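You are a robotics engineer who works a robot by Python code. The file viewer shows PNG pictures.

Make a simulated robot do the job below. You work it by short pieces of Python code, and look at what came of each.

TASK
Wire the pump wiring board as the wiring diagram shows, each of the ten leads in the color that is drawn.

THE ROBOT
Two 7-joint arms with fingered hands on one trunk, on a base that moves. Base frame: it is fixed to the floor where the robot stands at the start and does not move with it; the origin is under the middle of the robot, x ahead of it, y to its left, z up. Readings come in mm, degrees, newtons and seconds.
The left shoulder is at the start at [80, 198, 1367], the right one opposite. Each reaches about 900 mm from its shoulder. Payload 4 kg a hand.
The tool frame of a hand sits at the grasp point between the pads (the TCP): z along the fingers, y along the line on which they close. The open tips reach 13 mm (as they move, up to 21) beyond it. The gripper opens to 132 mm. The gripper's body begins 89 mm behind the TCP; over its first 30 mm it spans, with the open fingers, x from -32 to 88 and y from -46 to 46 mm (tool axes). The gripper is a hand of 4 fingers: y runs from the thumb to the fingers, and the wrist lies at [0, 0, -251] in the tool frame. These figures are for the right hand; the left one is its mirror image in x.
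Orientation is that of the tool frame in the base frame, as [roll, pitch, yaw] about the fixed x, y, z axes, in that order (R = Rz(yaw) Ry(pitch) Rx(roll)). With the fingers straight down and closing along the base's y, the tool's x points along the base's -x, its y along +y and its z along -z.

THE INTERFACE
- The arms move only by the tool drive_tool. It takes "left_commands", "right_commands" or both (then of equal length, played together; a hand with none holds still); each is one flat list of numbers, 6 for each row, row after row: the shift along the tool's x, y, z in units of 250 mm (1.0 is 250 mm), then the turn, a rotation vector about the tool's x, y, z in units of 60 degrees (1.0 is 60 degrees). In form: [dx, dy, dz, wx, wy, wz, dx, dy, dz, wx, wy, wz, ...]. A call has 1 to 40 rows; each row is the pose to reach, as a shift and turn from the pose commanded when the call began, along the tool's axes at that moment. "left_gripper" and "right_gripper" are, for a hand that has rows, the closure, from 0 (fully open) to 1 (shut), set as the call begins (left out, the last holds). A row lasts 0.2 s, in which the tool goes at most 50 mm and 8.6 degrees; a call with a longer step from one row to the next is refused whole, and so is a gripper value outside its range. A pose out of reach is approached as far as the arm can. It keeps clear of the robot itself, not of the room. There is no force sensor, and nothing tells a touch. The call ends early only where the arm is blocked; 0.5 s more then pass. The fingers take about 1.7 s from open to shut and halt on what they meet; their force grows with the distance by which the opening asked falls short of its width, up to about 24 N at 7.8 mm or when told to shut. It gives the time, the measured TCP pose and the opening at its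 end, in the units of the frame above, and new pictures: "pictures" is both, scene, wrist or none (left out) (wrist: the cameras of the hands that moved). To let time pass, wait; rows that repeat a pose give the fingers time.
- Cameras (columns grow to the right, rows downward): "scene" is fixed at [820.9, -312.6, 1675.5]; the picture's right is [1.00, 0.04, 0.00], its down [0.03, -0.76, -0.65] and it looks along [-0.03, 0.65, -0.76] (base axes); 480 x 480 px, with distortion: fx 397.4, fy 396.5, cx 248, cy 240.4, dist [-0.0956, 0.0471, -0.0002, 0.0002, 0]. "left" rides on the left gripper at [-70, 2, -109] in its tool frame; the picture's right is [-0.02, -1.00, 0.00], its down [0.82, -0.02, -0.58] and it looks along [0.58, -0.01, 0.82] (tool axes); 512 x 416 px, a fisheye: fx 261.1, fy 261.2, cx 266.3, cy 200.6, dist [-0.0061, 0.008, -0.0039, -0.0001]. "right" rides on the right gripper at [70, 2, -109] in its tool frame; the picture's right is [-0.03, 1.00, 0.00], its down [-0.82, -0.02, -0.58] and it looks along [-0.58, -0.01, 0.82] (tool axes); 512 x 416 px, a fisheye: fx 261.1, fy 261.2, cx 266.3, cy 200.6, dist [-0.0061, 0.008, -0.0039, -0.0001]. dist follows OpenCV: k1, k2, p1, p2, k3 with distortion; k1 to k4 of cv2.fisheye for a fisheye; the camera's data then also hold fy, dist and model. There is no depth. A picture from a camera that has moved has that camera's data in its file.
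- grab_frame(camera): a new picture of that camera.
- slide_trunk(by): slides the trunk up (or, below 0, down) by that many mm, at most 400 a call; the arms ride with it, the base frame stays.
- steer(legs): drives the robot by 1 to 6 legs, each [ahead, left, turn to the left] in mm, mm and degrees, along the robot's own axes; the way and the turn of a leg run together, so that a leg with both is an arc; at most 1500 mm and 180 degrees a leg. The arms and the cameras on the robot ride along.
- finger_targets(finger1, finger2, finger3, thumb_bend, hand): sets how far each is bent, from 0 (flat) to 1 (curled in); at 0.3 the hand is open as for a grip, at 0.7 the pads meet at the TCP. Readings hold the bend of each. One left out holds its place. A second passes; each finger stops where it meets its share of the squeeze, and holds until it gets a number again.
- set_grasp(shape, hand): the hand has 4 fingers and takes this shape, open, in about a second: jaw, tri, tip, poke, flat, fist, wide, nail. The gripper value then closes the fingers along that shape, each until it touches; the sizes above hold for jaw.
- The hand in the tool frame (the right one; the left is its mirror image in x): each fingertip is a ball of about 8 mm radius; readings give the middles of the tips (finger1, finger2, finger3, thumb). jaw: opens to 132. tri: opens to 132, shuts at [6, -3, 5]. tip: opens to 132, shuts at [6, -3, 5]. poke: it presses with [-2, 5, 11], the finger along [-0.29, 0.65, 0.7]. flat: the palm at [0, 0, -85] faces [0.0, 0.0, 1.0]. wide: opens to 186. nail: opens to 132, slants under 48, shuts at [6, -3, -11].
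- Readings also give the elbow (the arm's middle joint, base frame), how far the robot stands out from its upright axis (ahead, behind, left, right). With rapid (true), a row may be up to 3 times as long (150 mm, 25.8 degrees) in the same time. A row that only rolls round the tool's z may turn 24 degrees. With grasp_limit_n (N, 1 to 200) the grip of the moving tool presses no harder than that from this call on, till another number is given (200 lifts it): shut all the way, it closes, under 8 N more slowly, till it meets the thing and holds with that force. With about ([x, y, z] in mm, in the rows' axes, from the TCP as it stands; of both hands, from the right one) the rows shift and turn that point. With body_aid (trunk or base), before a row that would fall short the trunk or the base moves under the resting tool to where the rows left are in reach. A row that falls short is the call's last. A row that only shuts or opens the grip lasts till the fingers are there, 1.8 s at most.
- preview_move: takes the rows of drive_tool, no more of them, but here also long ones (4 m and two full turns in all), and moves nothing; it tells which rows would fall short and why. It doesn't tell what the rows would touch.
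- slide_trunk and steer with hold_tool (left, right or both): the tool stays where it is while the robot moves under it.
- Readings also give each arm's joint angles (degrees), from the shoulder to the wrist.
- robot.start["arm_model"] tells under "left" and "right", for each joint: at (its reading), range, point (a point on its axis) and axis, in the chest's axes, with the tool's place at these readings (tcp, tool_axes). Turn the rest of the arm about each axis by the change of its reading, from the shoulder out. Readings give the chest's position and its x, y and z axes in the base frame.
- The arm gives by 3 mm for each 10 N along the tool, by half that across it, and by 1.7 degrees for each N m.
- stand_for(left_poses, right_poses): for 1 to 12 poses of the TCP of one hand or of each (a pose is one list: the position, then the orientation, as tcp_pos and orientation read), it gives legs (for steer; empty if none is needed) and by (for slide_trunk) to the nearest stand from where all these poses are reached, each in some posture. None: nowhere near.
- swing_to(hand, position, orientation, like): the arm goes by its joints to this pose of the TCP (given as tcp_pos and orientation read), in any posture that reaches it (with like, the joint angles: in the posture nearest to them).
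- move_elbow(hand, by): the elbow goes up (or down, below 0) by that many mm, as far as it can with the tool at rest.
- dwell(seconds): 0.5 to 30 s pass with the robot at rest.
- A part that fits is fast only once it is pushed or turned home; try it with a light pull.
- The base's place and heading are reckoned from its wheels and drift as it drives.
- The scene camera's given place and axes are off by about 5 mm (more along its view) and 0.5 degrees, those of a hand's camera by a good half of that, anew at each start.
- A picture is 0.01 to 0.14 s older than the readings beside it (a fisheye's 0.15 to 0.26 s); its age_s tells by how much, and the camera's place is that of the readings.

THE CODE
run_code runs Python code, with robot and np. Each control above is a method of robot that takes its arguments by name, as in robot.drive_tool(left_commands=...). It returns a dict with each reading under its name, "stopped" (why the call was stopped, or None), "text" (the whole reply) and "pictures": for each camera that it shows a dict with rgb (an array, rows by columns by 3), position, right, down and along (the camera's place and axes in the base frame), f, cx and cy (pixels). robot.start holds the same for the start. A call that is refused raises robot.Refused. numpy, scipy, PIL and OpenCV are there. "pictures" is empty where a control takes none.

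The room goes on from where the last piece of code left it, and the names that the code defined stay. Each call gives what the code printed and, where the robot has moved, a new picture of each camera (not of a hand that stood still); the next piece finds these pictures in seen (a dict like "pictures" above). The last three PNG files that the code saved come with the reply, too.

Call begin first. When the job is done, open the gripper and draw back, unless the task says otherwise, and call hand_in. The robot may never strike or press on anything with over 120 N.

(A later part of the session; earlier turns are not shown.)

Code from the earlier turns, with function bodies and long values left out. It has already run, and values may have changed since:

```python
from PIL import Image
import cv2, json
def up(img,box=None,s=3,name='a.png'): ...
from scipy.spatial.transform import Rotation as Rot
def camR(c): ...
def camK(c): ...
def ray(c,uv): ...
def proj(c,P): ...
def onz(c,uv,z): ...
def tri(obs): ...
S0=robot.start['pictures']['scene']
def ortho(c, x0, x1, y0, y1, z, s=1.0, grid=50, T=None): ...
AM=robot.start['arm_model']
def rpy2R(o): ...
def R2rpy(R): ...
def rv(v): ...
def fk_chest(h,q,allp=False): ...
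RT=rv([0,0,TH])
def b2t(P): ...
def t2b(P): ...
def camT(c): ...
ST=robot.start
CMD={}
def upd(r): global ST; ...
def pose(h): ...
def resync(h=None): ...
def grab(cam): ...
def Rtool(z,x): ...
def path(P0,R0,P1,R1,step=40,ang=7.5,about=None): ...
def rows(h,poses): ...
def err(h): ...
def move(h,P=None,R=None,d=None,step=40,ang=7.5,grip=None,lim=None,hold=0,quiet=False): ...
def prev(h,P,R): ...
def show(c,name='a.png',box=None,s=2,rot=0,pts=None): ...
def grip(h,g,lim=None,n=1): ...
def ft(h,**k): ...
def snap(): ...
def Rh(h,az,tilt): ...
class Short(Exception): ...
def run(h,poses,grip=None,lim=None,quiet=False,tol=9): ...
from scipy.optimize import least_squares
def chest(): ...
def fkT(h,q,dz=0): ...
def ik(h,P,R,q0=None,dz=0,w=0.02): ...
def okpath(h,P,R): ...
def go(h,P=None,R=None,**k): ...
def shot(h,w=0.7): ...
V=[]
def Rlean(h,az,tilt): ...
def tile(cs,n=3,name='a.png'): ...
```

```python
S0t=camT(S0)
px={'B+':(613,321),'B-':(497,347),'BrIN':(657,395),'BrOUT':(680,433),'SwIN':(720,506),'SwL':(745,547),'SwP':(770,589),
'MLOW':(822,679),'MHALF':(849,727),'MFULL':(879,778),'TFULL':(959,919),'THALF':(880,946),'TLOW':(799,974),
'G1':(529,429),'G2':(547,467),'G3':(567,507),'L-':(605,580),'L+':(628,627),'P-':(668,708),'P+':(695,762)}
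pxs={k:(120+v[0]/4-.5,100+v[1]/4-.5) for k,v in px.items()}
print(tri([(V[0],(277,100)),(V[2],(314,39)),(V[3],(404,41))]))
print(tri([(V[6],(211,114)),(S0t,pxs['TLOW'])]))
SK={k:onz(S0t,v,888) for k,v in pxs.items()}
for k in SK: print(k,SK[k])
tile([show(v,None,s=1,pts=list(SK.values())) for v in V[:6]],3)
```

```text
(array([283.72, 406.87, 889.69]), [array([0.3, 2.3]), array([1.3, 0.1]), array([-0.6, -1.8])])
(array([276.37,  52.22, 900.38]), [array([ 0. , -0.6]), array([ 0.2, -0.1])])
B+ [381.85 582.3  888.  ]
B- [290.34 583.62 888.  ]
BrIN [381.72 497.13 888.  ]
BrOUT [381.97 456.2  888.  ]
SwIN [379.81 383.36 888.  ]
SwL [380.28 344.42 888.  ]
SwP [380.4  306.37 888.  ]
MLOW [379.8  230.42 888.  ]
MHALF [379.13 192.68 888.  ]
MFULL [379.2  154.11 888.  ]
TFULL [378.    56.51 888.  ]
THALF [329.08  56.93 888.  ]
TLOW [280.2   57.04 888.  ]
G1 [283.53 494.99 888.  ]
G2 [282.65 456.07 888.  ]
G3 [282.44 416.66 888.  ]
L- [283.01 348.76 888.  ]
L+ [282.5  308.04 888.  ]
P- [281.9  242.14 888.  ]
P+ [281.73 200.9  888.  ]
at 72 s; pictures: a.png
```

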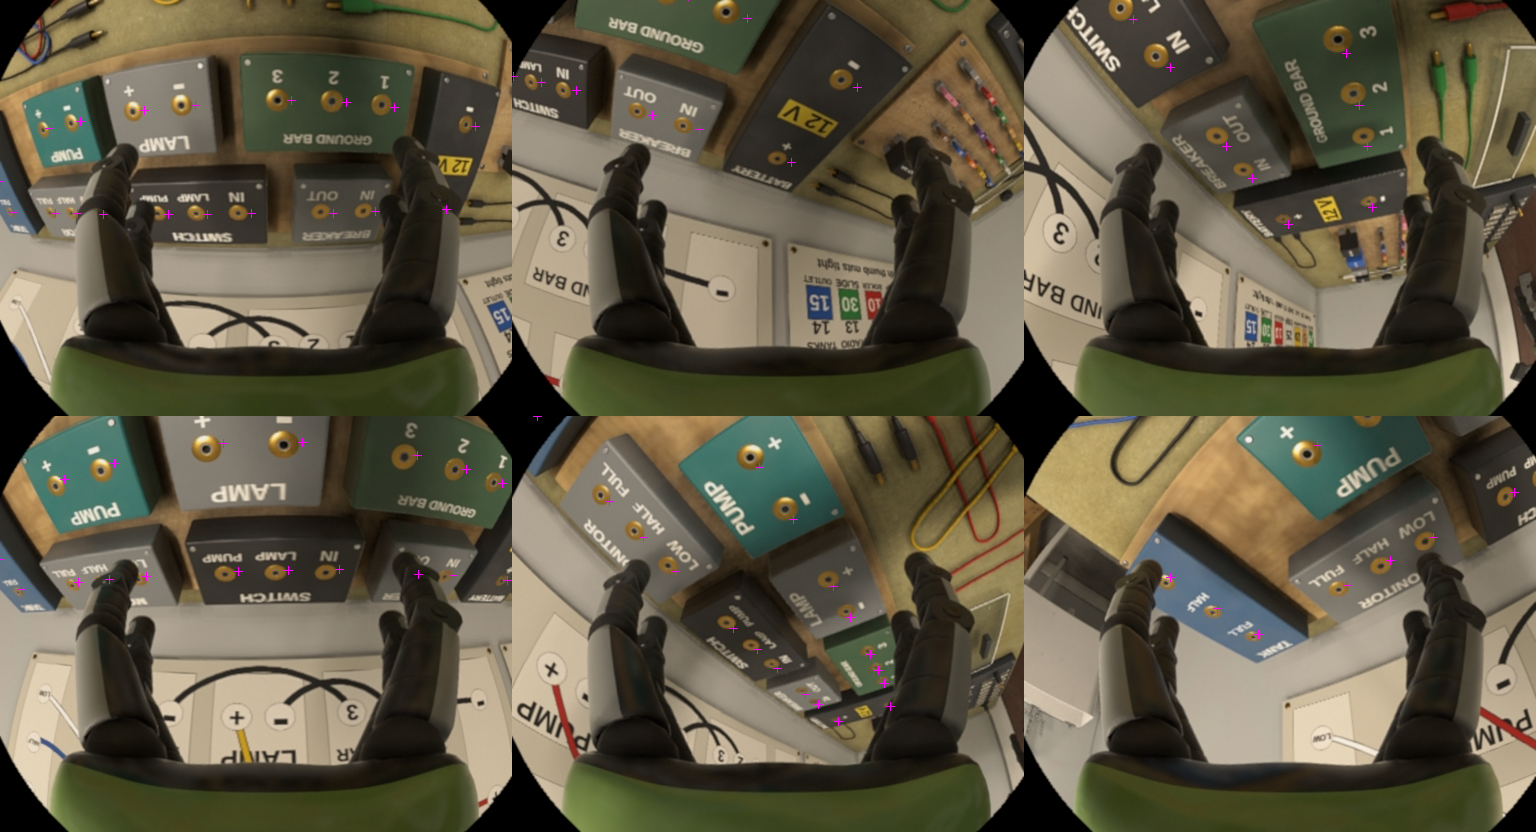

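```python
from scipy import ndimage as ndi
def patch(c,P,half=20,s=4):
    g=(np.arange(int(2*half*s)+1))/s-half
    X,Y=np.meshgrid(g,g)
    Q=np.stack([P[0]-Y,P[1]-X,np.full(X.shape,P[2])],-1).reshape(-1,3)
    uv=proj(c,Q).astype(np.float32).reshape(*X.shape,2)
    return cv2.remap(c['rgb'],uv[...,0],uv[...,1],cv2.INTER_CUBIC),g
def findring(c,P,half=22,s=4,search=13):
    if (np.array(P)-c['position'])@c['along']<20: return None
    uv=proj(c,P)
    if not(12<uv[0]<c['rgb'].shape[1]-12 and 12<uv[1]<c['rgb'].shape[0]-12): return None
    im,g=patch(c,P,half,s);f=im.astype(float)
    y=(f[...,0]-f[...,2])/(f.sum(-1)/3+30)
    m=ndi.binary_opening(y>0.36,iterations=2)
    lab,n=ndi.label(m);best=None
    for i in range(1,n+1):
        pts=np.argwhere(lab==i)[:,::-1].astype(np.int32)
        if len(pts)<60*s*s: continue
        hull=cv2.convexHull(pts);A=cv2.contourArea(hull)/s/s
        if not 140<A<280 or len(hull)<6: continue
        M=cv2.moments(hull);cx,cy=M['m10']/M['m00']/s-half,M['m01']/M['m00']/s-half
        (_,_),rr=cv2.minEnclosingCircle(hull);circ=A/(np.pi*(rr/s)**2)
        if np.hypot(cx,cy)>search or circ<0.78: continue
        best=(np.array([P[0]-cy,P[1]-cx,P[2]]),np.sqrt(A/np.pi),circ)
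    return best
OBS=[]
for i,v in enumerate(V):
    o=[]
    for k,P in SK.items():
        b=findring(v,P+[0,-8,1])
        if b and np.linalg.norm(P-v['position'])<270: OBS.append((i,k,proj(v,b[0])));o.append((k,round(b[1],1)))
    print(i,o)
NOM={'right':None,'left':None}
def relcam(c):
    P,R=c['tool'];return R.T@(c['position']-P),R.T@camR(c)
def nominal(h):
    sx=1 if h=='right' else -1
    rs=[relcam(v) for v in V if v['hand']==h]
    return np.mean([r[0] for r in rs],0),Rot.from_matrix([r[1] for r in rs]).mean().as_matrix()
NOM['right']=nominal('right');print(NOM['right'])
```

```text
0 [('B-', np.float64(8.7)), ('BrIN', np.float64(8.7)), ('BrOUT', np.float64(8.5)), ('SwIN', np.float64(9.0)), ('SwL', np.float64(9.1)), ('G1', np.float64(8.5)), ('G2', np.float64(8.5)), ('G3', np.float64(8.4)), ('L-', np.float64(7.9)), ('L+', np.float64(7.8)), ('P-', np.float64(7.2))]
1 [('B+', np.float64(8.9)), ('B-', np.float64(8.7)), ('BrIN', np.float64(8.1)), ('BrOUT', np.float64(8.0)), ('SwIN', np.float64(9.0)), ('SwL', np.float64(9.1)), ('G1', np.float64(8.2))]
2 [('BrIN', np.float64(8.4)), ('BrOUT', np.float64(8.5)), ('SwIN', np.float64(8.6)), ('G1', np.float64(8.4)), ('G2', np.float64(8.4)), ('G3', np.float64(8.3))]
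3 [('BrIN', np.float64(7.9)), ('SwIN', np.float64(9.0)), ('SwL', np.float64(9.0)), ('SwP', np.float64(9.0)), ('MFULL', np.float64(7.8)), ('G1', np.float64(8.3)), ('G2', np.float64(8.4)), ('G3', np.float64(8.5)), ('L-', np.float64(8.0)), ('L+', np.float64(7.8)), ('P-', np.float64(7.5)), ('P+', np.float64(7.4))]
4 [('SwL', np.float64(9.4)), ('SwP', np.float64(9.3)), ('MLOW', np.float64(8.3)), ('MHALF', np.float64(8.0)), ('MFULL', np.float64(8.0)), ('L-', np.float64(8.0)), ('L+', np.float64(8.2)), ('P-', np.float64(7.7)), ('P+', np.float64(7.4))]
5 [('SwP', np.float64(9.0)), ('MLOW', np.float64(8.4)), ('MHALF', np.float64(8.4)), ('MFULL', np.float64(8.1)), ('TFULL', np.float64(6.7)), ('THALF', np.float64(7.0)), ('TLOW', np.float64(7.1)), ('P+', np.float64(7.5))]
6 [('MHALF', np.float64(8.9)), ('MFULL', np.float64(8.6)), ('TFULL', np.float64(7.7)), ('THALF', np.float64(7.6)), ('TLOW', np.float64(7.3)), ('P-', np.float64(7.3)), ('P+', np.float64(7.9))]
(array([  69.82,    1.04, -108.41]), array([[-0.03, -0.82, -0.58],
       [ 1.  , -0.02, -0.01],
       [-0.  , -0.58,  0.82]]))
at 72 s; pictures: none, as the robot has not moved
```

```python
NOM['right']=(np.array([70,1.5,-108.7]),NOM['right'][1])
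def toolavg(c):
    t,Rm=NOM[c['hand']];P,R=c['tool']
    R2=camR(c)@Rm.T;Ra=Rot.from_matrix([R,R2]).mean().as_matrix()
    return (P+c['position']-Ra@t)/2,Ra
def setcam(c,P,R):
    d=dict(c);d['position']=P;d['right'],d['down'],d['along']=R.T;return d
def withmount(c,m,dv=None):
    P,R=c['tavg'] if 'tavg' in c else toolavg(c)
    if dv is not None: P=P+dv[:3];R=rv(np.radians(dv[3:]))@R
    t,Rm=NOM[c['hand']]
    d=setcam(c,P+R@(t+m[:3]),R@rv(np.radians(m[3:]))@Rm);d['T']=(P,R);return d
for v in V: v['tavg']=toolavg(v)
KS=list(SK)
def BA(V,OBS,hands=('right',)):
    nh=len(hands)
    def un(x): return x[:6*nh].reshape(nh,6),x[6*nh:6*nh+40].reshape(20,2),x[6*nh+40],x[6*nh+41:].reshape(-1,6)
    by=[[(KS.index(k),uv) for i,k,uv in OBS if i==j] for j in range(len(V))]
    def f(x):
        m,s,z,dv=un(x);r=[]
        for j,v in enumerate(V):
            if not by[j]: continue
            c=withmount(v,m[hands.index(v['hand'])],dv[j]);idx=[a for a,b in by[j]]
            r.append(((proj(c,np.c_[s[idx],np.full(len(idx),z)])-np.array([b for a,b in by[j]]))/0.3).ravel())
        r.append((dv/[.6,.6,.6,.1,.1,.1]).ravel());r.append((m/[3,3,3,.4,.4,.4]).ravel())
        return np.concatenate(r)
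    x0=np.r_[np.zeros(6*nh),np.array([SK[k][:2] for k in KS]).ravel(),889,np.zeros(6*len(V))]
    s=least_squares(f,x0,loss='soft_l1');m,S,z,dv=un(s.x)
    sd=np.sqrt(np.diag(np.linalg.inv(s.jac.T@s.jac)))
    print('mount',m,'sd',sd[:6*nh],'z',z,sd[6*nh+40],'rms px',np.sqrt(np.mean(s.fun[:2*len(OBS)]**2))*.3);print(dv)
    return m,{k:np.r_[S[i],z] for i,k in enumerate(KS)}
m,SK2=BA(V,OBS)
for k in KS: print(k,SK2[k])
```

```text
mount [[-0.27  0.78 -0.48 -0.05 -0.4   0.08]] sd [0.61 0.51 1.66 0.08 0.09 0.11] z 890.899458947973 1.8017300087625516 rms px 0.07888342534120887
[[ 0.17 -0.26 -0.1  -0.04 -0.01 -0.02]
 [-0.15  0.18  0.07 -0.    0.01 -0.02]
 [ 0.34  0.02  0.06  0.01 -0.01  0.03]
 [-0.4   0.05  0.3   0.02 -0.01 -0.  ]
 [-0.07 -0.1  -0.55 -0.    0.05  0.08]
 [ 0.29 -0.02  0.62 -0.02 -0.02 -0.06]
 [-0.18  0.11 -0.38 -0.01  0.02  0.01]]
B+ [382.32 569.89 890.9 ]
B- [292.22 570.62 890.9 ]
BrIN [381.69 484.95 890.9 ]
BrOUT [381.43 445.04 890.9 ]
SwIN [380.75 373.07 890.9 ]
SwL [380.56 335.04 890.9 ]
SwP [380.3  297.15 890.9 ]
MLOW [379.83 223.3  890.9 ]
MHALF [379.5  185.51 890.9 ]
MFULL [379.19 147.51 890.9 ]
TFULL [378.3   50.64 890.9 ]
THALF [329.65  50.97 890.9 ]
TLOW [280.95  51.41 890.9 ]
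G1 [284.68 483.55 890.9 ]
G2 [284.42 445.65 890.9 ]
G3 [284.14 407.69 890.9 ]
L- [283.76 339.73 890.9 ]
L+ [283.61 299.92 890.9 ]
P- [283.15 234.02 890.9 ]
P+ [282.96 194.14 890.9 ]
at 72 s; pictures: none, as the robot has not moved
```

```python
SK=SK2;MT={'right':m[0]}
def cal(c): return withmount(c,MT[c['hand']])
ps=[]
for i,k in [(3,'L+'),(3,'SwL'),(2,'G3'),(2,'BrIN'),(5,'P+'),(4,'SwP'),(0,'G3'),(0,'SwIN')]:
    c=cal(V[i]);b=findring(c,SK[k]);im,g=patch(c,b[0],14,10);d=b[0]-c['position'];print(k,d,np.degrees(np.arctan2(np.hypot(d[0],d[1]),-d[2])))
    cv2.drawMarker(im,(140,140),(255,0,255),cv2.MARKER_CROSS,9,1);ps.append(im)
tile(ps,4)
```

```text
L+ [  43.45  -31.51 -135.86] 21.557160790737125
SwL [ 140.18    3.54 -135.86] 45.904393330860316
G3 [  -6.48   55.98 -137.48] 22.289193395512374
BrIN [  91.2   133.02 -137.48] 49.55594462240228
P+ [  34.64  -17.64 -142.97] 15.211618776780572
SwP [ 127.48  120.61 -156.98] 48.18775674529161
G3 [  42.95    5.86 -177.49] 13.725487385985739
SwIN [ 139.61  -28.77 -177.49] 38.76863804492055
at 72 s; pictures: a.png
```

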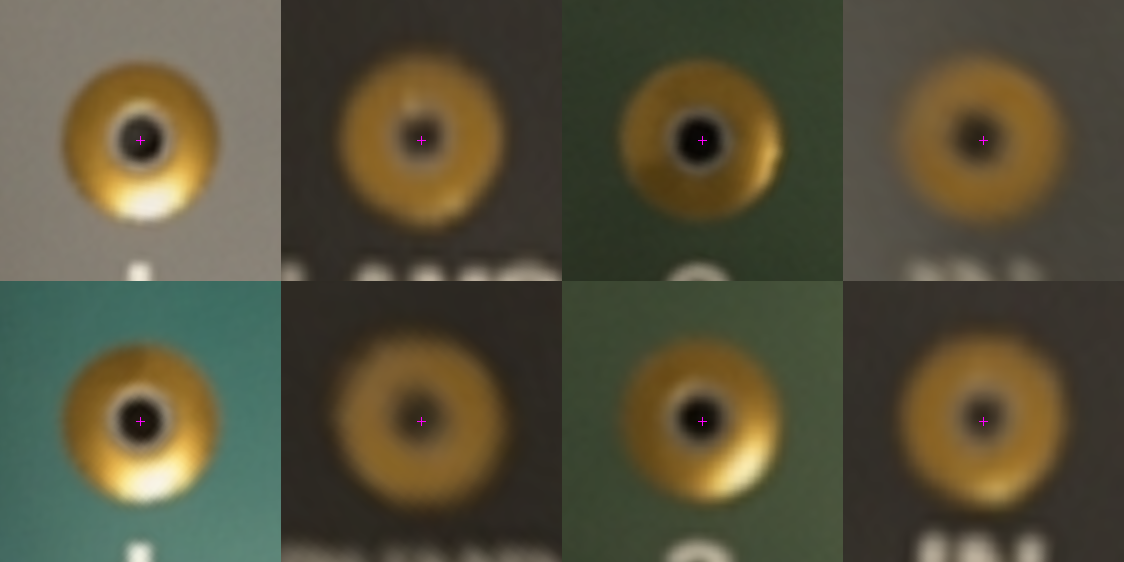

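```python
def rshot(h='right',w=0.7):
    c=shot(h,w);c['tavg']=toolavg(c);return cal(c)
W=[]
for P in [[170,150,950],[170,300,950],[170,420,940]]:
    go('right',P,Rh('right',180,0),quiet=True);W.append(rshot())
Image.fromarray(ortho(W[0],0,260,0,330,855,4,20)).save('a.png')
Image.fromarray(ortho(W[2],0,260,280,640,855,4,20)).save('b.png')
tile(W,3,'c.png')
```

```text
at 78 s; pictures: scene, right, a.png, b.png, c.png
```

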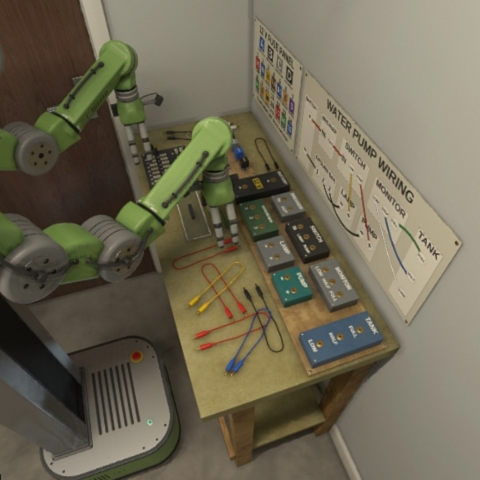

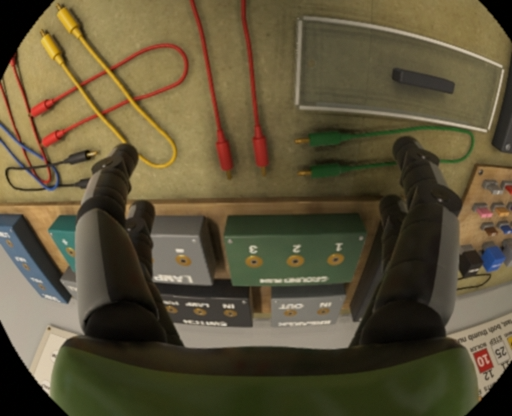

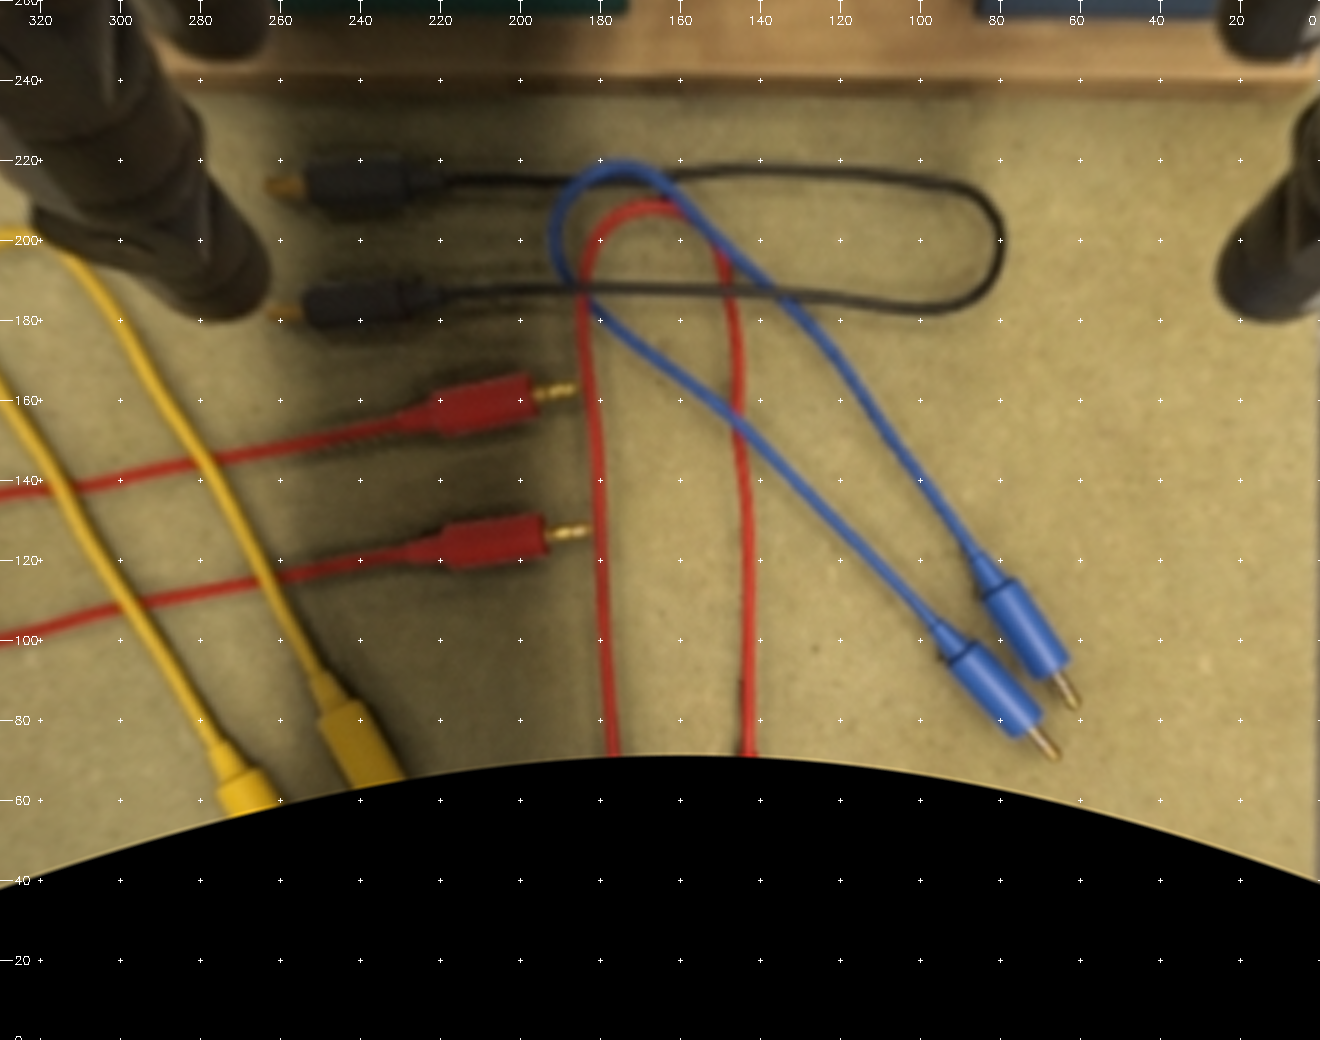

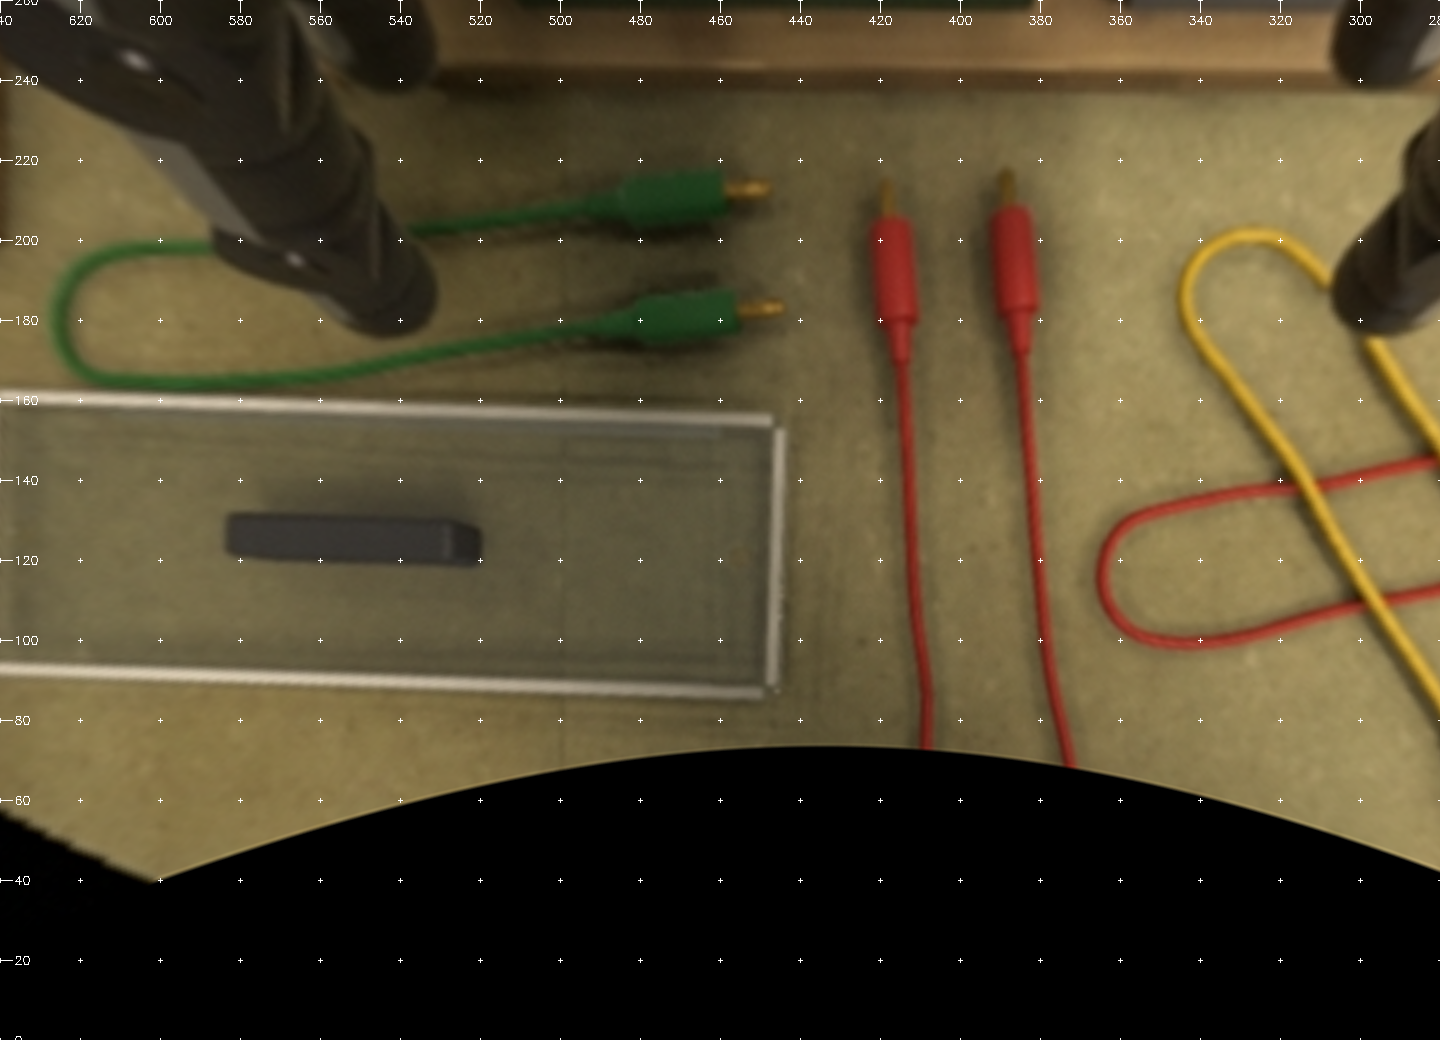

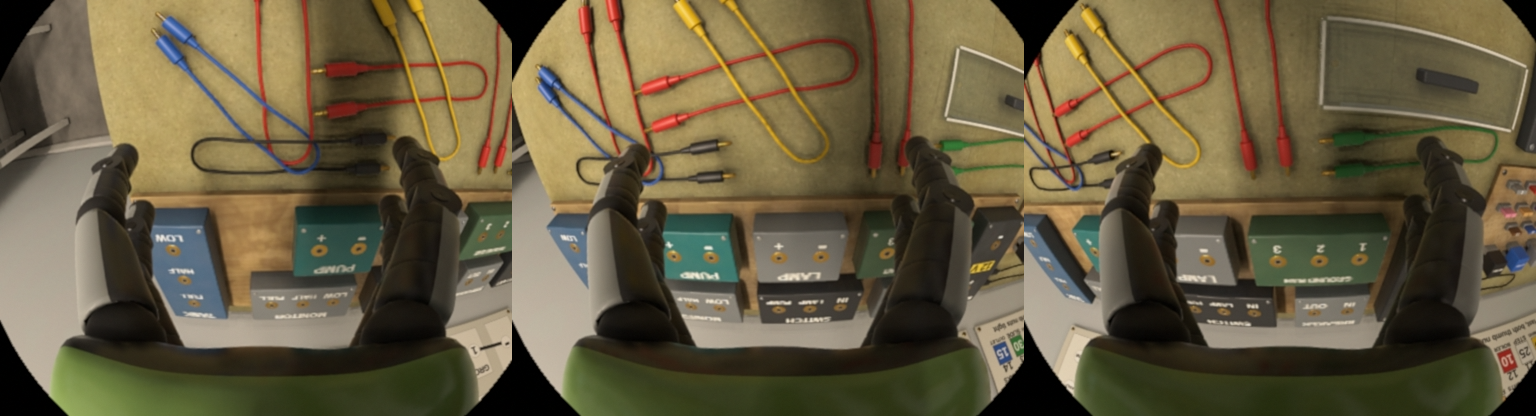

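```python
def redness(im):
    f=im.astype(float);return np.clip((f[...,0]-f[...,1])/(f.sum(-1)/3+15)-0.35,0,0.6)
for (a,b,box,nm) in [(0,1,(115,170,190,225),'red2 plugs'),(1,2,(175,215,375,430),'red1 plugs'),(1,2,(90,160,365,425),'red1 cords'),(1,2,(90,145,320,372),'red2 loop'),(0,1,(85,140,135,186),'red3 cords')]:
    zs=np.arange(846,862,.5);sc=[]
    for z in zs:
        A=redness(ortho(W[a],*box,z,4,0));B=redness(ortho(W[b],*box,z,4,0))
        sc.append(np.corrcoef(A.ravel(),B.ravel())[0,1])
    print(nm,zs[np.argmax(sc)],round(max(sc),3))
def pnp(c,names=None,verbose=True,prior=(0.7,0.15)):
    obs=[]
    for k in (names or SK):
        if np.linalg.norm(SK[k]-c['position'])>280: continue
        b=findring(c,SK[k],half=16,search=5)
        if b and b[2]>0.85: obs.append((k,proj(c,b[0])))
    if len(obs)<2:
        if verbose: print('pnp: few',obs)
        return c
    X=np.array([SK[k] for k,_ in obs]);U=np.array([u for _,u in obs])
    f=lambda d:np.r_[((proj(withmount(c,MT[c['hand']],d),X)-U)/0.25).ravel(),d[:3]/prior[0],d[3:]/prior[1]]
    s=least_squares(f,np.zeros(6),loss='soft_l1')
    if verbose: print('pnp',[k for k,_ in obs],s.x,'res',np.round(np.abs(s.fun[:-6]).max()*.25,2))
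    return withmount(c,MT[c['hand']],s.x)
W=[pnp(w) for w in W]
for (a,b,box,nm) in [(0,1,(115,170,190,225),'red2 plugs'),(1,2,(175,215,375,430),'red1 plugs'),(1,2,(90,160,365,425),'red1 cords'),(1,2,(90,145,320,372),'red2 loop'),(0,1,(85,140,135,186),'red3 cords')]:
    zs=np.arange(846,862,.5);sc=[]
    for z in zs:
        A=redness(ortho(W[a],*box,z,4,0));B=redness(ortho(W[b],*box,z,4,0))
        sc.append(np.corrcoef(A.ravel(),B.ravel())[0,1])
    print(nm,zs[np.argmax(sc)],round(max(sc),3))
```

```text
red2 plugs 859.5 0.965
red1 plugs 857.0 0.875
red1 cords 854.5 0.91
red2 loop 853.5 0.932
red3 cords 853.5 0.917
pnp ['TLOW', 'P-', 'P+'] [ 0.08 -0.11  0.07 -0.02 -0.01  0.01] res 0.05
pnp ['L-', 'L+', 'P-', 'P+'] [ 0.4  -0.23 -0.71 -0.    0.03  0.01] res 0.19
pnp ['G1', 'G2', 'G3', 'L-'] [ 0.06  0.29  0.21  0.05 -0.02 -0.04] res 0.11
red2 plugs 859.5 0.965
red1 plugs 855.5 0.872
red1 cords 853.0 0.916
red2 loop 852.5 0.979
red3 cords 853.0 0.91
at 78 s; pictures: none, as the robot has not moved
```

```python
ZT=851.3
def toolcam(c):
    "camera in the tool frame"
    t,Rm=NOM[c['hand']];m=MT[c['hand']]
    return setcam(c,t+m[:3],rv(np.radians(m[3:]))@Rm)
def ballpts(c,P,r=8,n=24):
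    d=np.array(P)-c['position'];D=np.linalg.norm(d);d/=D
    e1=np.cross(d,[0,1,0.01]);e1/=np.linalg.norm(e1);e2=np.cross(d,e1);a=np.linspace(0,2*np.pi,n,endpoint=False)
    return np.array(P)-d*r*r/D+r*np.sqrt(1-(r/D)**2)*(np.cos(a)[:,None]*e1+np.sin(a)[:,None]*e2)
def overlay(c,box,s,groups,gamma=1.0):
    box=tuple(int(round(b)) for b in box)
    im=np.array(show(c,None,box,s))
    if gamma!=1: im=(255*(im/255.)**gamma).astype(np.uint8)
    for g in groups:
        for uv in proj(c,np.atleast_2d(g)):
            cv2.circle(im,(int((uv[0]-box[0]+.5)*s),int((uv[1]-box[1]+.5)*s)),1,(255,0,255),-1)
    return im
tc=toolcam(W[1]);tips=[[18,74,5],[-18,74,5],[-18,-74,5],[18,-74,5]]
g=[ballpts(tc,t) for t in tips]
a=overlay(tc,(90,130,170,240),6,g,.6);b=overlay(tc,(365,130,445,240),6,g,.6)
go('right',[120,300,930],Rh('right',180,0),quiet=True);grip('right',0.85);c=rshot();tc=toolcam(c);print(ST['right_fingertips'],ST['right_bend'],ST['right_finger_gap'])
g=[ballpts(tc,t) for t in ST['right_fingertips']]
tile([a,b,overlay(tc,(200,120,320,230),6,g,.6)],3)
```

```text
[[18.3, 17.4, 4.8], [-18.5, 18.6, 5.0], [-18.2, -16.1, 5.0], [17.8, -18.0, 4.3]] [0.64, 0.64, 0.64, 0.64] 18.6
at 83 s; pictures: scene, right
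```

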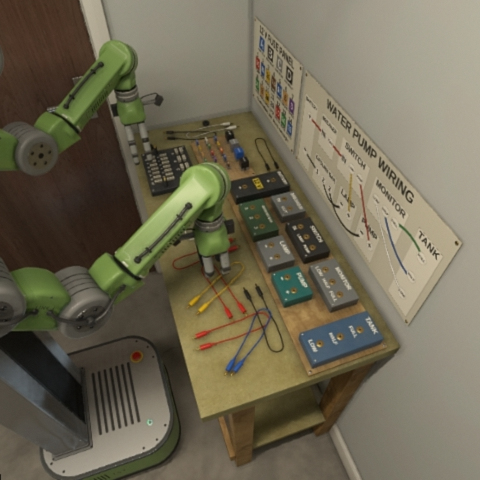

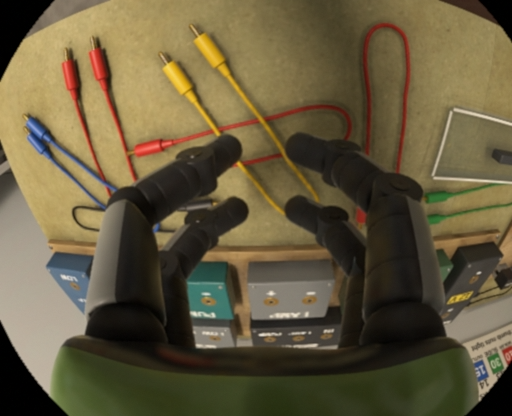

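View /workdir/runs/start0/a.png

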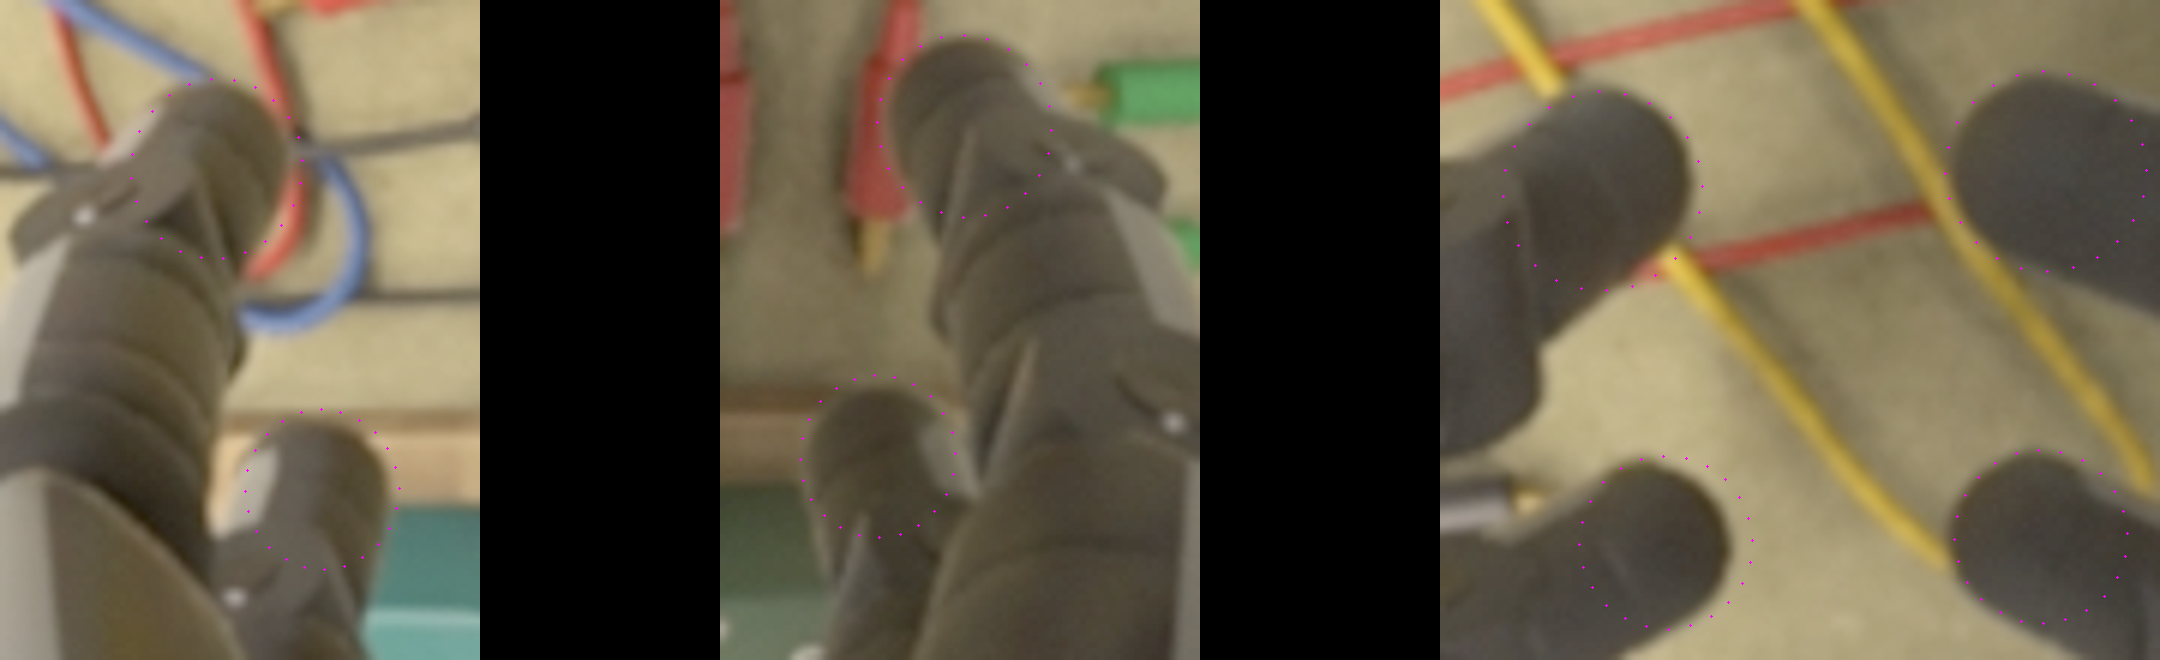

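```python
SX={'right':1,'left':-1}
def PA(h): return np.array([18.*SX[h],0,5])     # pair on the camera side
def PB(h): return np.array([-18.*SX[h],0,5])    # pair away from the camera
def gopt(h,pt,G,R=None,**k):
    R=pose(h)[1] if R is None else R
    return go(h,np.array(G,float)-R@pt,R,**k)
def pt_now(c,pt): return c['T'][0]+c['T'][1]@pt
def topview(c,P,half=45,s=8,z=None,marks=(),grid=10):
    z=ZT+5.3 if z is None else z
    x0,x1,y0,y1=P[0]-half,P[0]+half,P[1]-half,P[1]+half
    im=ortho(c,x0,x1,y0,y1,z,s,grid)
    for m_ in marks: cv2.drawMarker(im,(int((y1-m_[1])*s),int((x1-m_[0])*s)),(255,0,255),cv2.MARKER_TILTED_CROSS,11,1)
    return im
R=Rlean('right',4,20)
G=np.array([194,386.5,ZT+8.5])
gopt('right',PA('right'),G+[0,0,70],R,quiet=True)
gopt('right',PA('right'),G+[0,0,28],R)
c=rshot();print(pt_now(c,PA('right')))
Image.fromarray(topview(c,G,marks=[G])).save('a.png')
```

```text
right at [211.65 388.5  898.4 ] err [ 2.48  0.94 -0.25] [ 0.21 -0.29 -0.03] gap 18.6 q [-32.5, 11.3, 10.5, 84.6, 136.4, 107.2, 83.5]
[196.34 387.14 887.68]
at 85 s; pictures: scene, right, a.png
```

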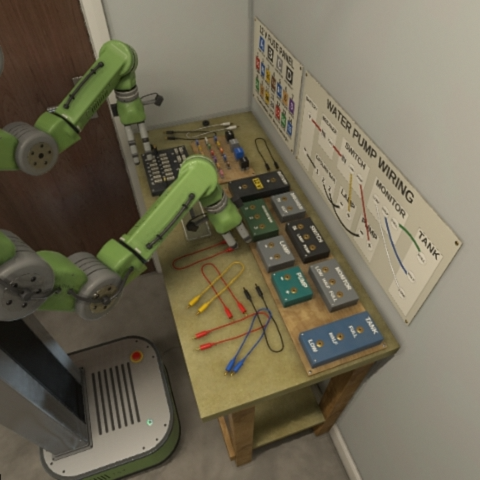

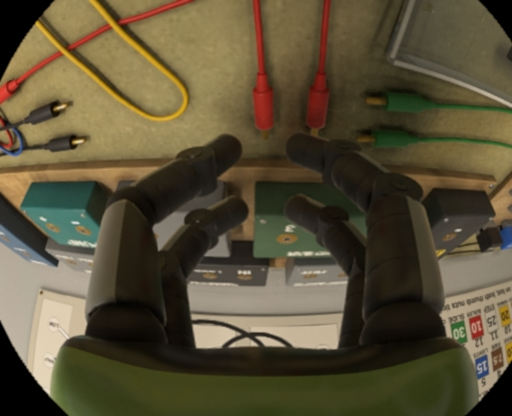

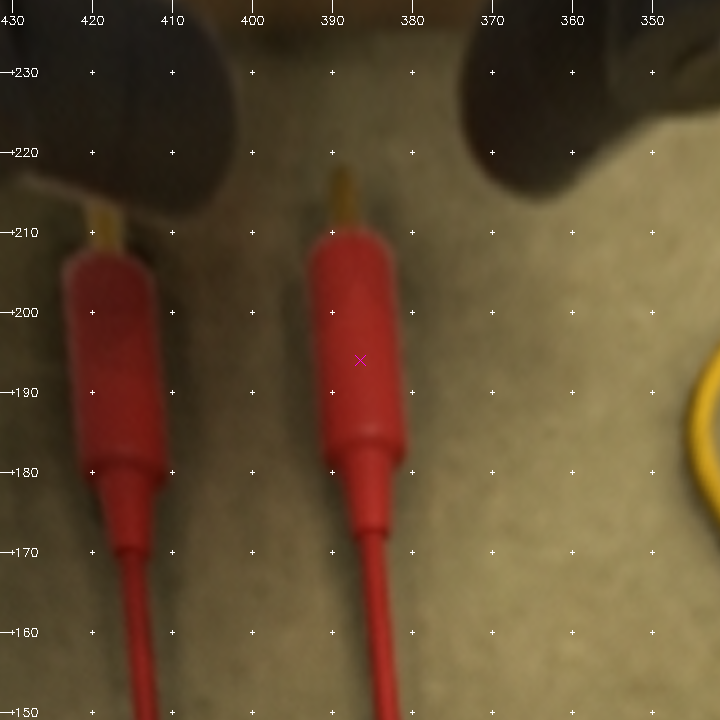

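```python
move('right',d=[-1.8,-0.4,-27.5],step=10)
c=rshot();print(pt_now(c,PA('right')),ST['right_fingertips'])
a=np.array(show(c,None,(190,90,340,240),4))
grip('right',1.0,lim=12);grip('right',1.0)
c=rshot();print(pt_now(c,PA('right')),ST['right_finger_gap'],ST['right_bend'],ST['right_fingertips'])
tile([a,show(c,None,(190,90,340,240),4)])
```

```text
right at [210.96 388.67 872.4 ] err [3.59 1.51 1.25] [-0.05 -0.61  0.07] gap 18.6 q [-32.8, 11.6, 8.0, 82.4, 138.9, 100.9, 87.3]
[195.11 386.73 860.72] [[17.2, 17.8, 5.1], [-18.5, 18.6, 5.0], [-18.2, -16.1, 5.0], [17.8, -18.0, 4.3]]
[195.11 386.81 861.02] 0.5 [0.68, 0.71, 0.71, 0.69] [[18.1, 10.3, 4.1], [-17.0, 6.8, 6.0], [-18.3, -5.8, 5.6], [18.3, -8.9, 5.8]]
at 89 s; pictures: scene, right, a.png
```

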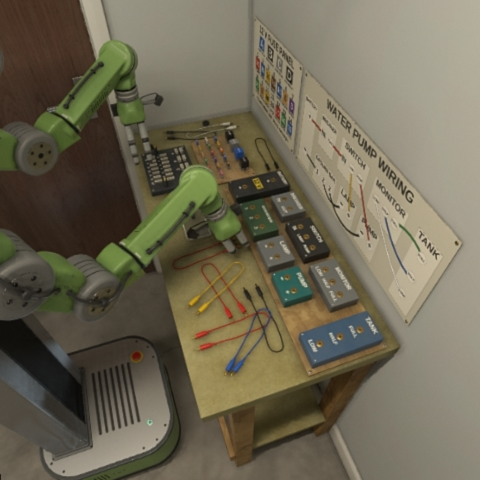

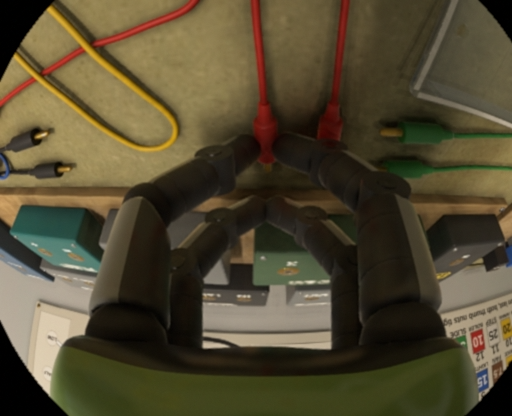

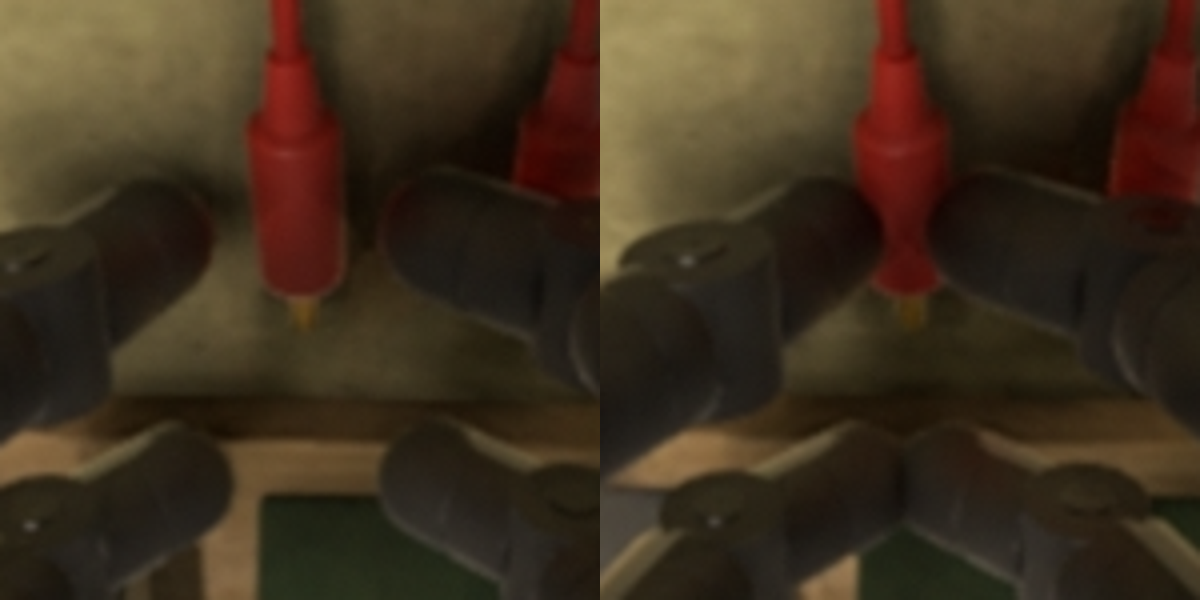

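```python
grip('right',0.85)
def plugcentroid(c,box=(245,100,285,175)):
    r=redness(c['rgb'][box[1]:box[3],box[0]:box[2]]);yy,xx=np.mgrid[box[1]:box[3],box[0]:box[2]]
    return np.array([(r*xx).sum(),(r*yy).sum()])/r.sum()
def shift(c0,c1,box=(130,20,330,120)):
    g=lambda c:cv2.cvtColor(c['rgb'],cv2.COLOR_RGB2GRAY)[box[1]:box[3],box[0]:box[2]].astype(np.float32)
    Wm=np.eye(2,3,dtype=np.float32)
    _,Wm=cv2.findTransformECC(g(c0),g(c1),Wm,cv2.MOTION_TRANSLATION,(3,100,1e-5),None,3)
    return Wm[:,2]
c0=rshot();cs=[c0]
for i in range(4):
    move('right',d=[0,0,-1.3],quiet=True);c=rshot();cs.append(c)
    print(pt_now(c,PA('right')),err('right')[0],shift(c0,c),ST['right_fingertips'])
tile([show(c,None,(200,90,330,190),4) for c in (cs[0],cs[2],cs[4])])
```

```text
[195.35 387.32 860.09] [3.58 2.28 0.95] [ 0.4  -1.16] [[17.9, 17.1, 4.9], [-17.8, 17.4, 4.2], [-18.7, -17.9, 4.7], [18.4, -18.3, 5.1]]
[195.42 387.53 859.86] [3.65 2.46 2.05] [-0.23 -1.11] [[17.6, 18.3, 5.0], [-17.8, 17.4, 4.2], [-18.7, -17.9, 4.7], [18.4, -18.3, 5.1]]
[195.23 389.2  861.08] [2.73 3.37 4.35] [-0.46 -1.95] [[17.9, 18.0, 5.4], [-17.8, 17.4, 4.2], [-18.7, -17.9, 4.7], [19.0, -17.1, 5.1]]
[195.57 388.72 860.75] [3.12 3.   5.35] [-1.11 -1.74] [[18.2, 17.8, 5.4], [-17.8, 17.4, 4.2], [-18.7, -17.9, 4.7], [17.6, -17.2, 5.5]]
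at 96 s; pictures: scene, right, a.png
```

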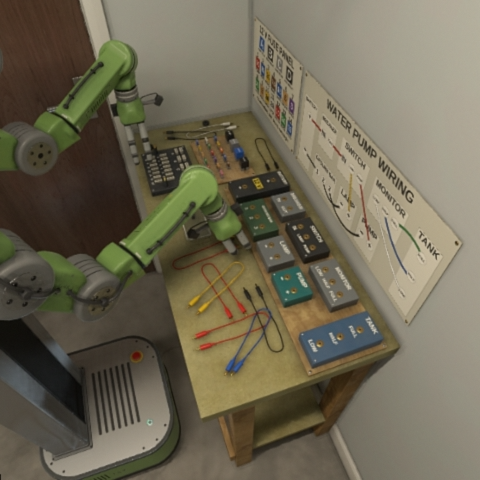

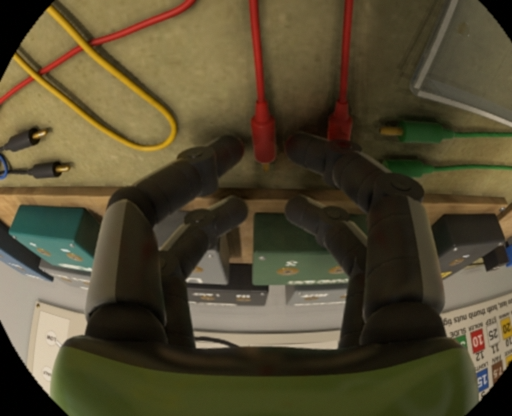

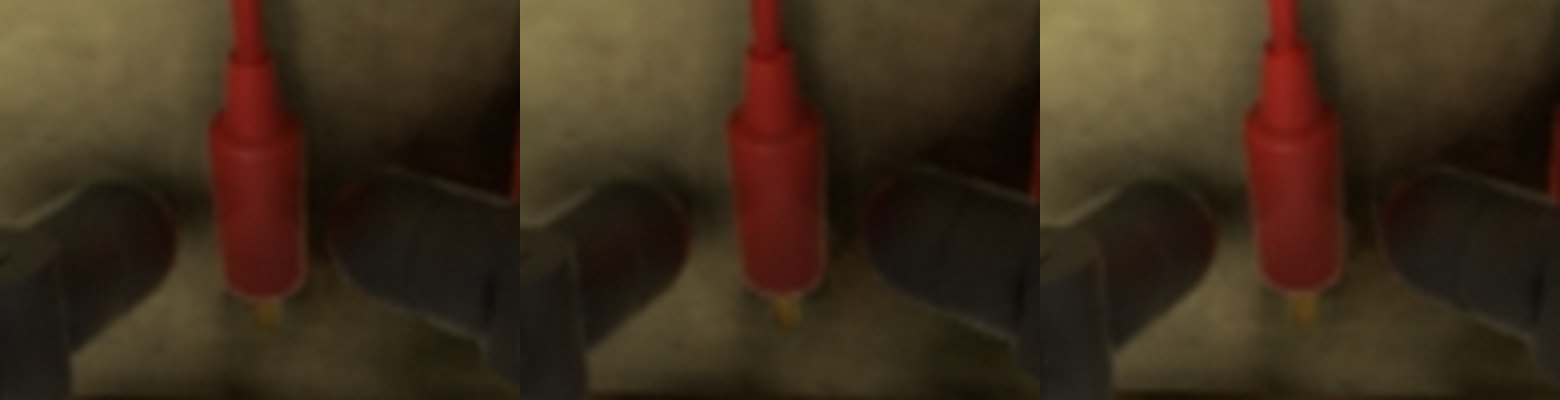

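```python
move('right',d=[0,0,5.2],quiet=True)
grip('right',0.91)
move('right',d=[-12,-20,0],step=5)
grip('right',0.86)
c0=rshot();cs=[c0];print(pt_now(c0,PA('right')))
for i in range(4):
    move('right',d=[0,0,-1.2],quiet=True);c=rshot();cs.append(c)
    print(pt_now(c,PA('right')),err('right')[0],shift(c0,c))
tile([show(c,None,(200,90,330,190),4) for c in (cs[0],cs[2],cs[4])])
```

```text
right at [197.32 369.06 872.8 ] err [1.95 1.9  1.65] [-0.04 -0.7  -0.03] gap 12.0 q [-31.4, 7.2, 9.2, 86.9, 138.7, 102.3, 85.0]
[182.14 367.57 861.61]
[182.47 367.57 861.34] [2.49 1.89 2.45] [-0.23 -0.56]
[182.51 367.74 860.11] [1.36 1.49 2.15] [-0.02  0.15]
[181.91 367.19 859.99] [1.38 1.8  3.45] [-0.61  0.42]
[183.38 367.65 860.59] [3.3  1.24 4.85] [ 0.17 -1.35]
at 106 s; pictures: scene, right, a.png
```

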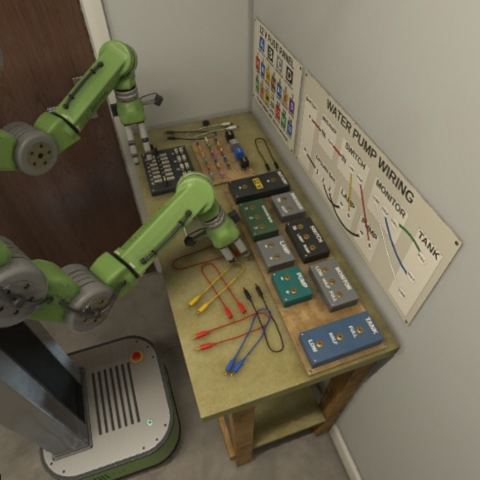

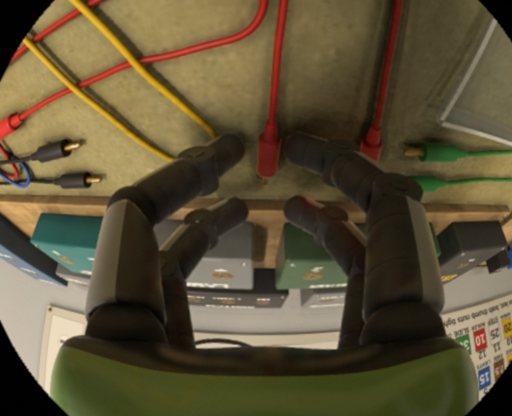

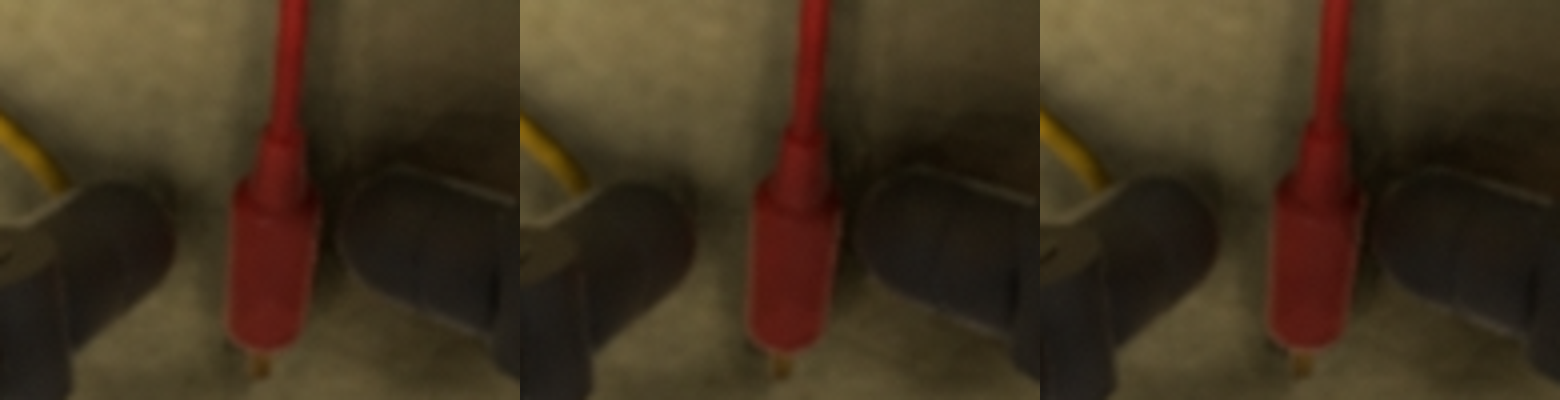

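```python
move('right',d=[0,0,4.5],quiet=True);move('right',d=[8,1,0],quiet=True);move('right',d=[0,0,-1.8],quiet=True)
grip('right',1.0,lim=200);grip('right',1.0)
c=rshot();cs=[c];print(pt_now(c,PA('right')),ST['right_finger_gap'],ST['right_bend'],ST['right_fingertips'])
move('right',d=[0,0,16],step=6,quiet=True);c=rshot();cs.append(c);print(ST['right_fingertips'])
move('right',d=[0,0,50],step=12,quiet=True);c=rshot();cs.append(c);print(ST['right_fingertips'])
tile([show(c,None,(200,80,330,200),4) for c in cs])
```

```text
[191.21 368.52 859.3 ] 2.1 [0.68, 0.71, 0.71, 0.69] [[19.3, 11.2, 5.8], [-17.9, 5.9, 5.4], [-18.3, -6.1, 4.7], [19.5, -9.5, 4.8]]
[[18.3, 3.9, 4.0], [-18.3, 5.5, 5.5], [-18.2, -6.4, 4.3], [19.0, -4.1, 3.3]]
[[18.0, 3.7, 2.9], [-18.3, 5.5, 5.5], [-18.6, -5.2, 4.4], [18.6, -2.7, 2.8]]
at 114 s; pictures: scene, right, a.png
```

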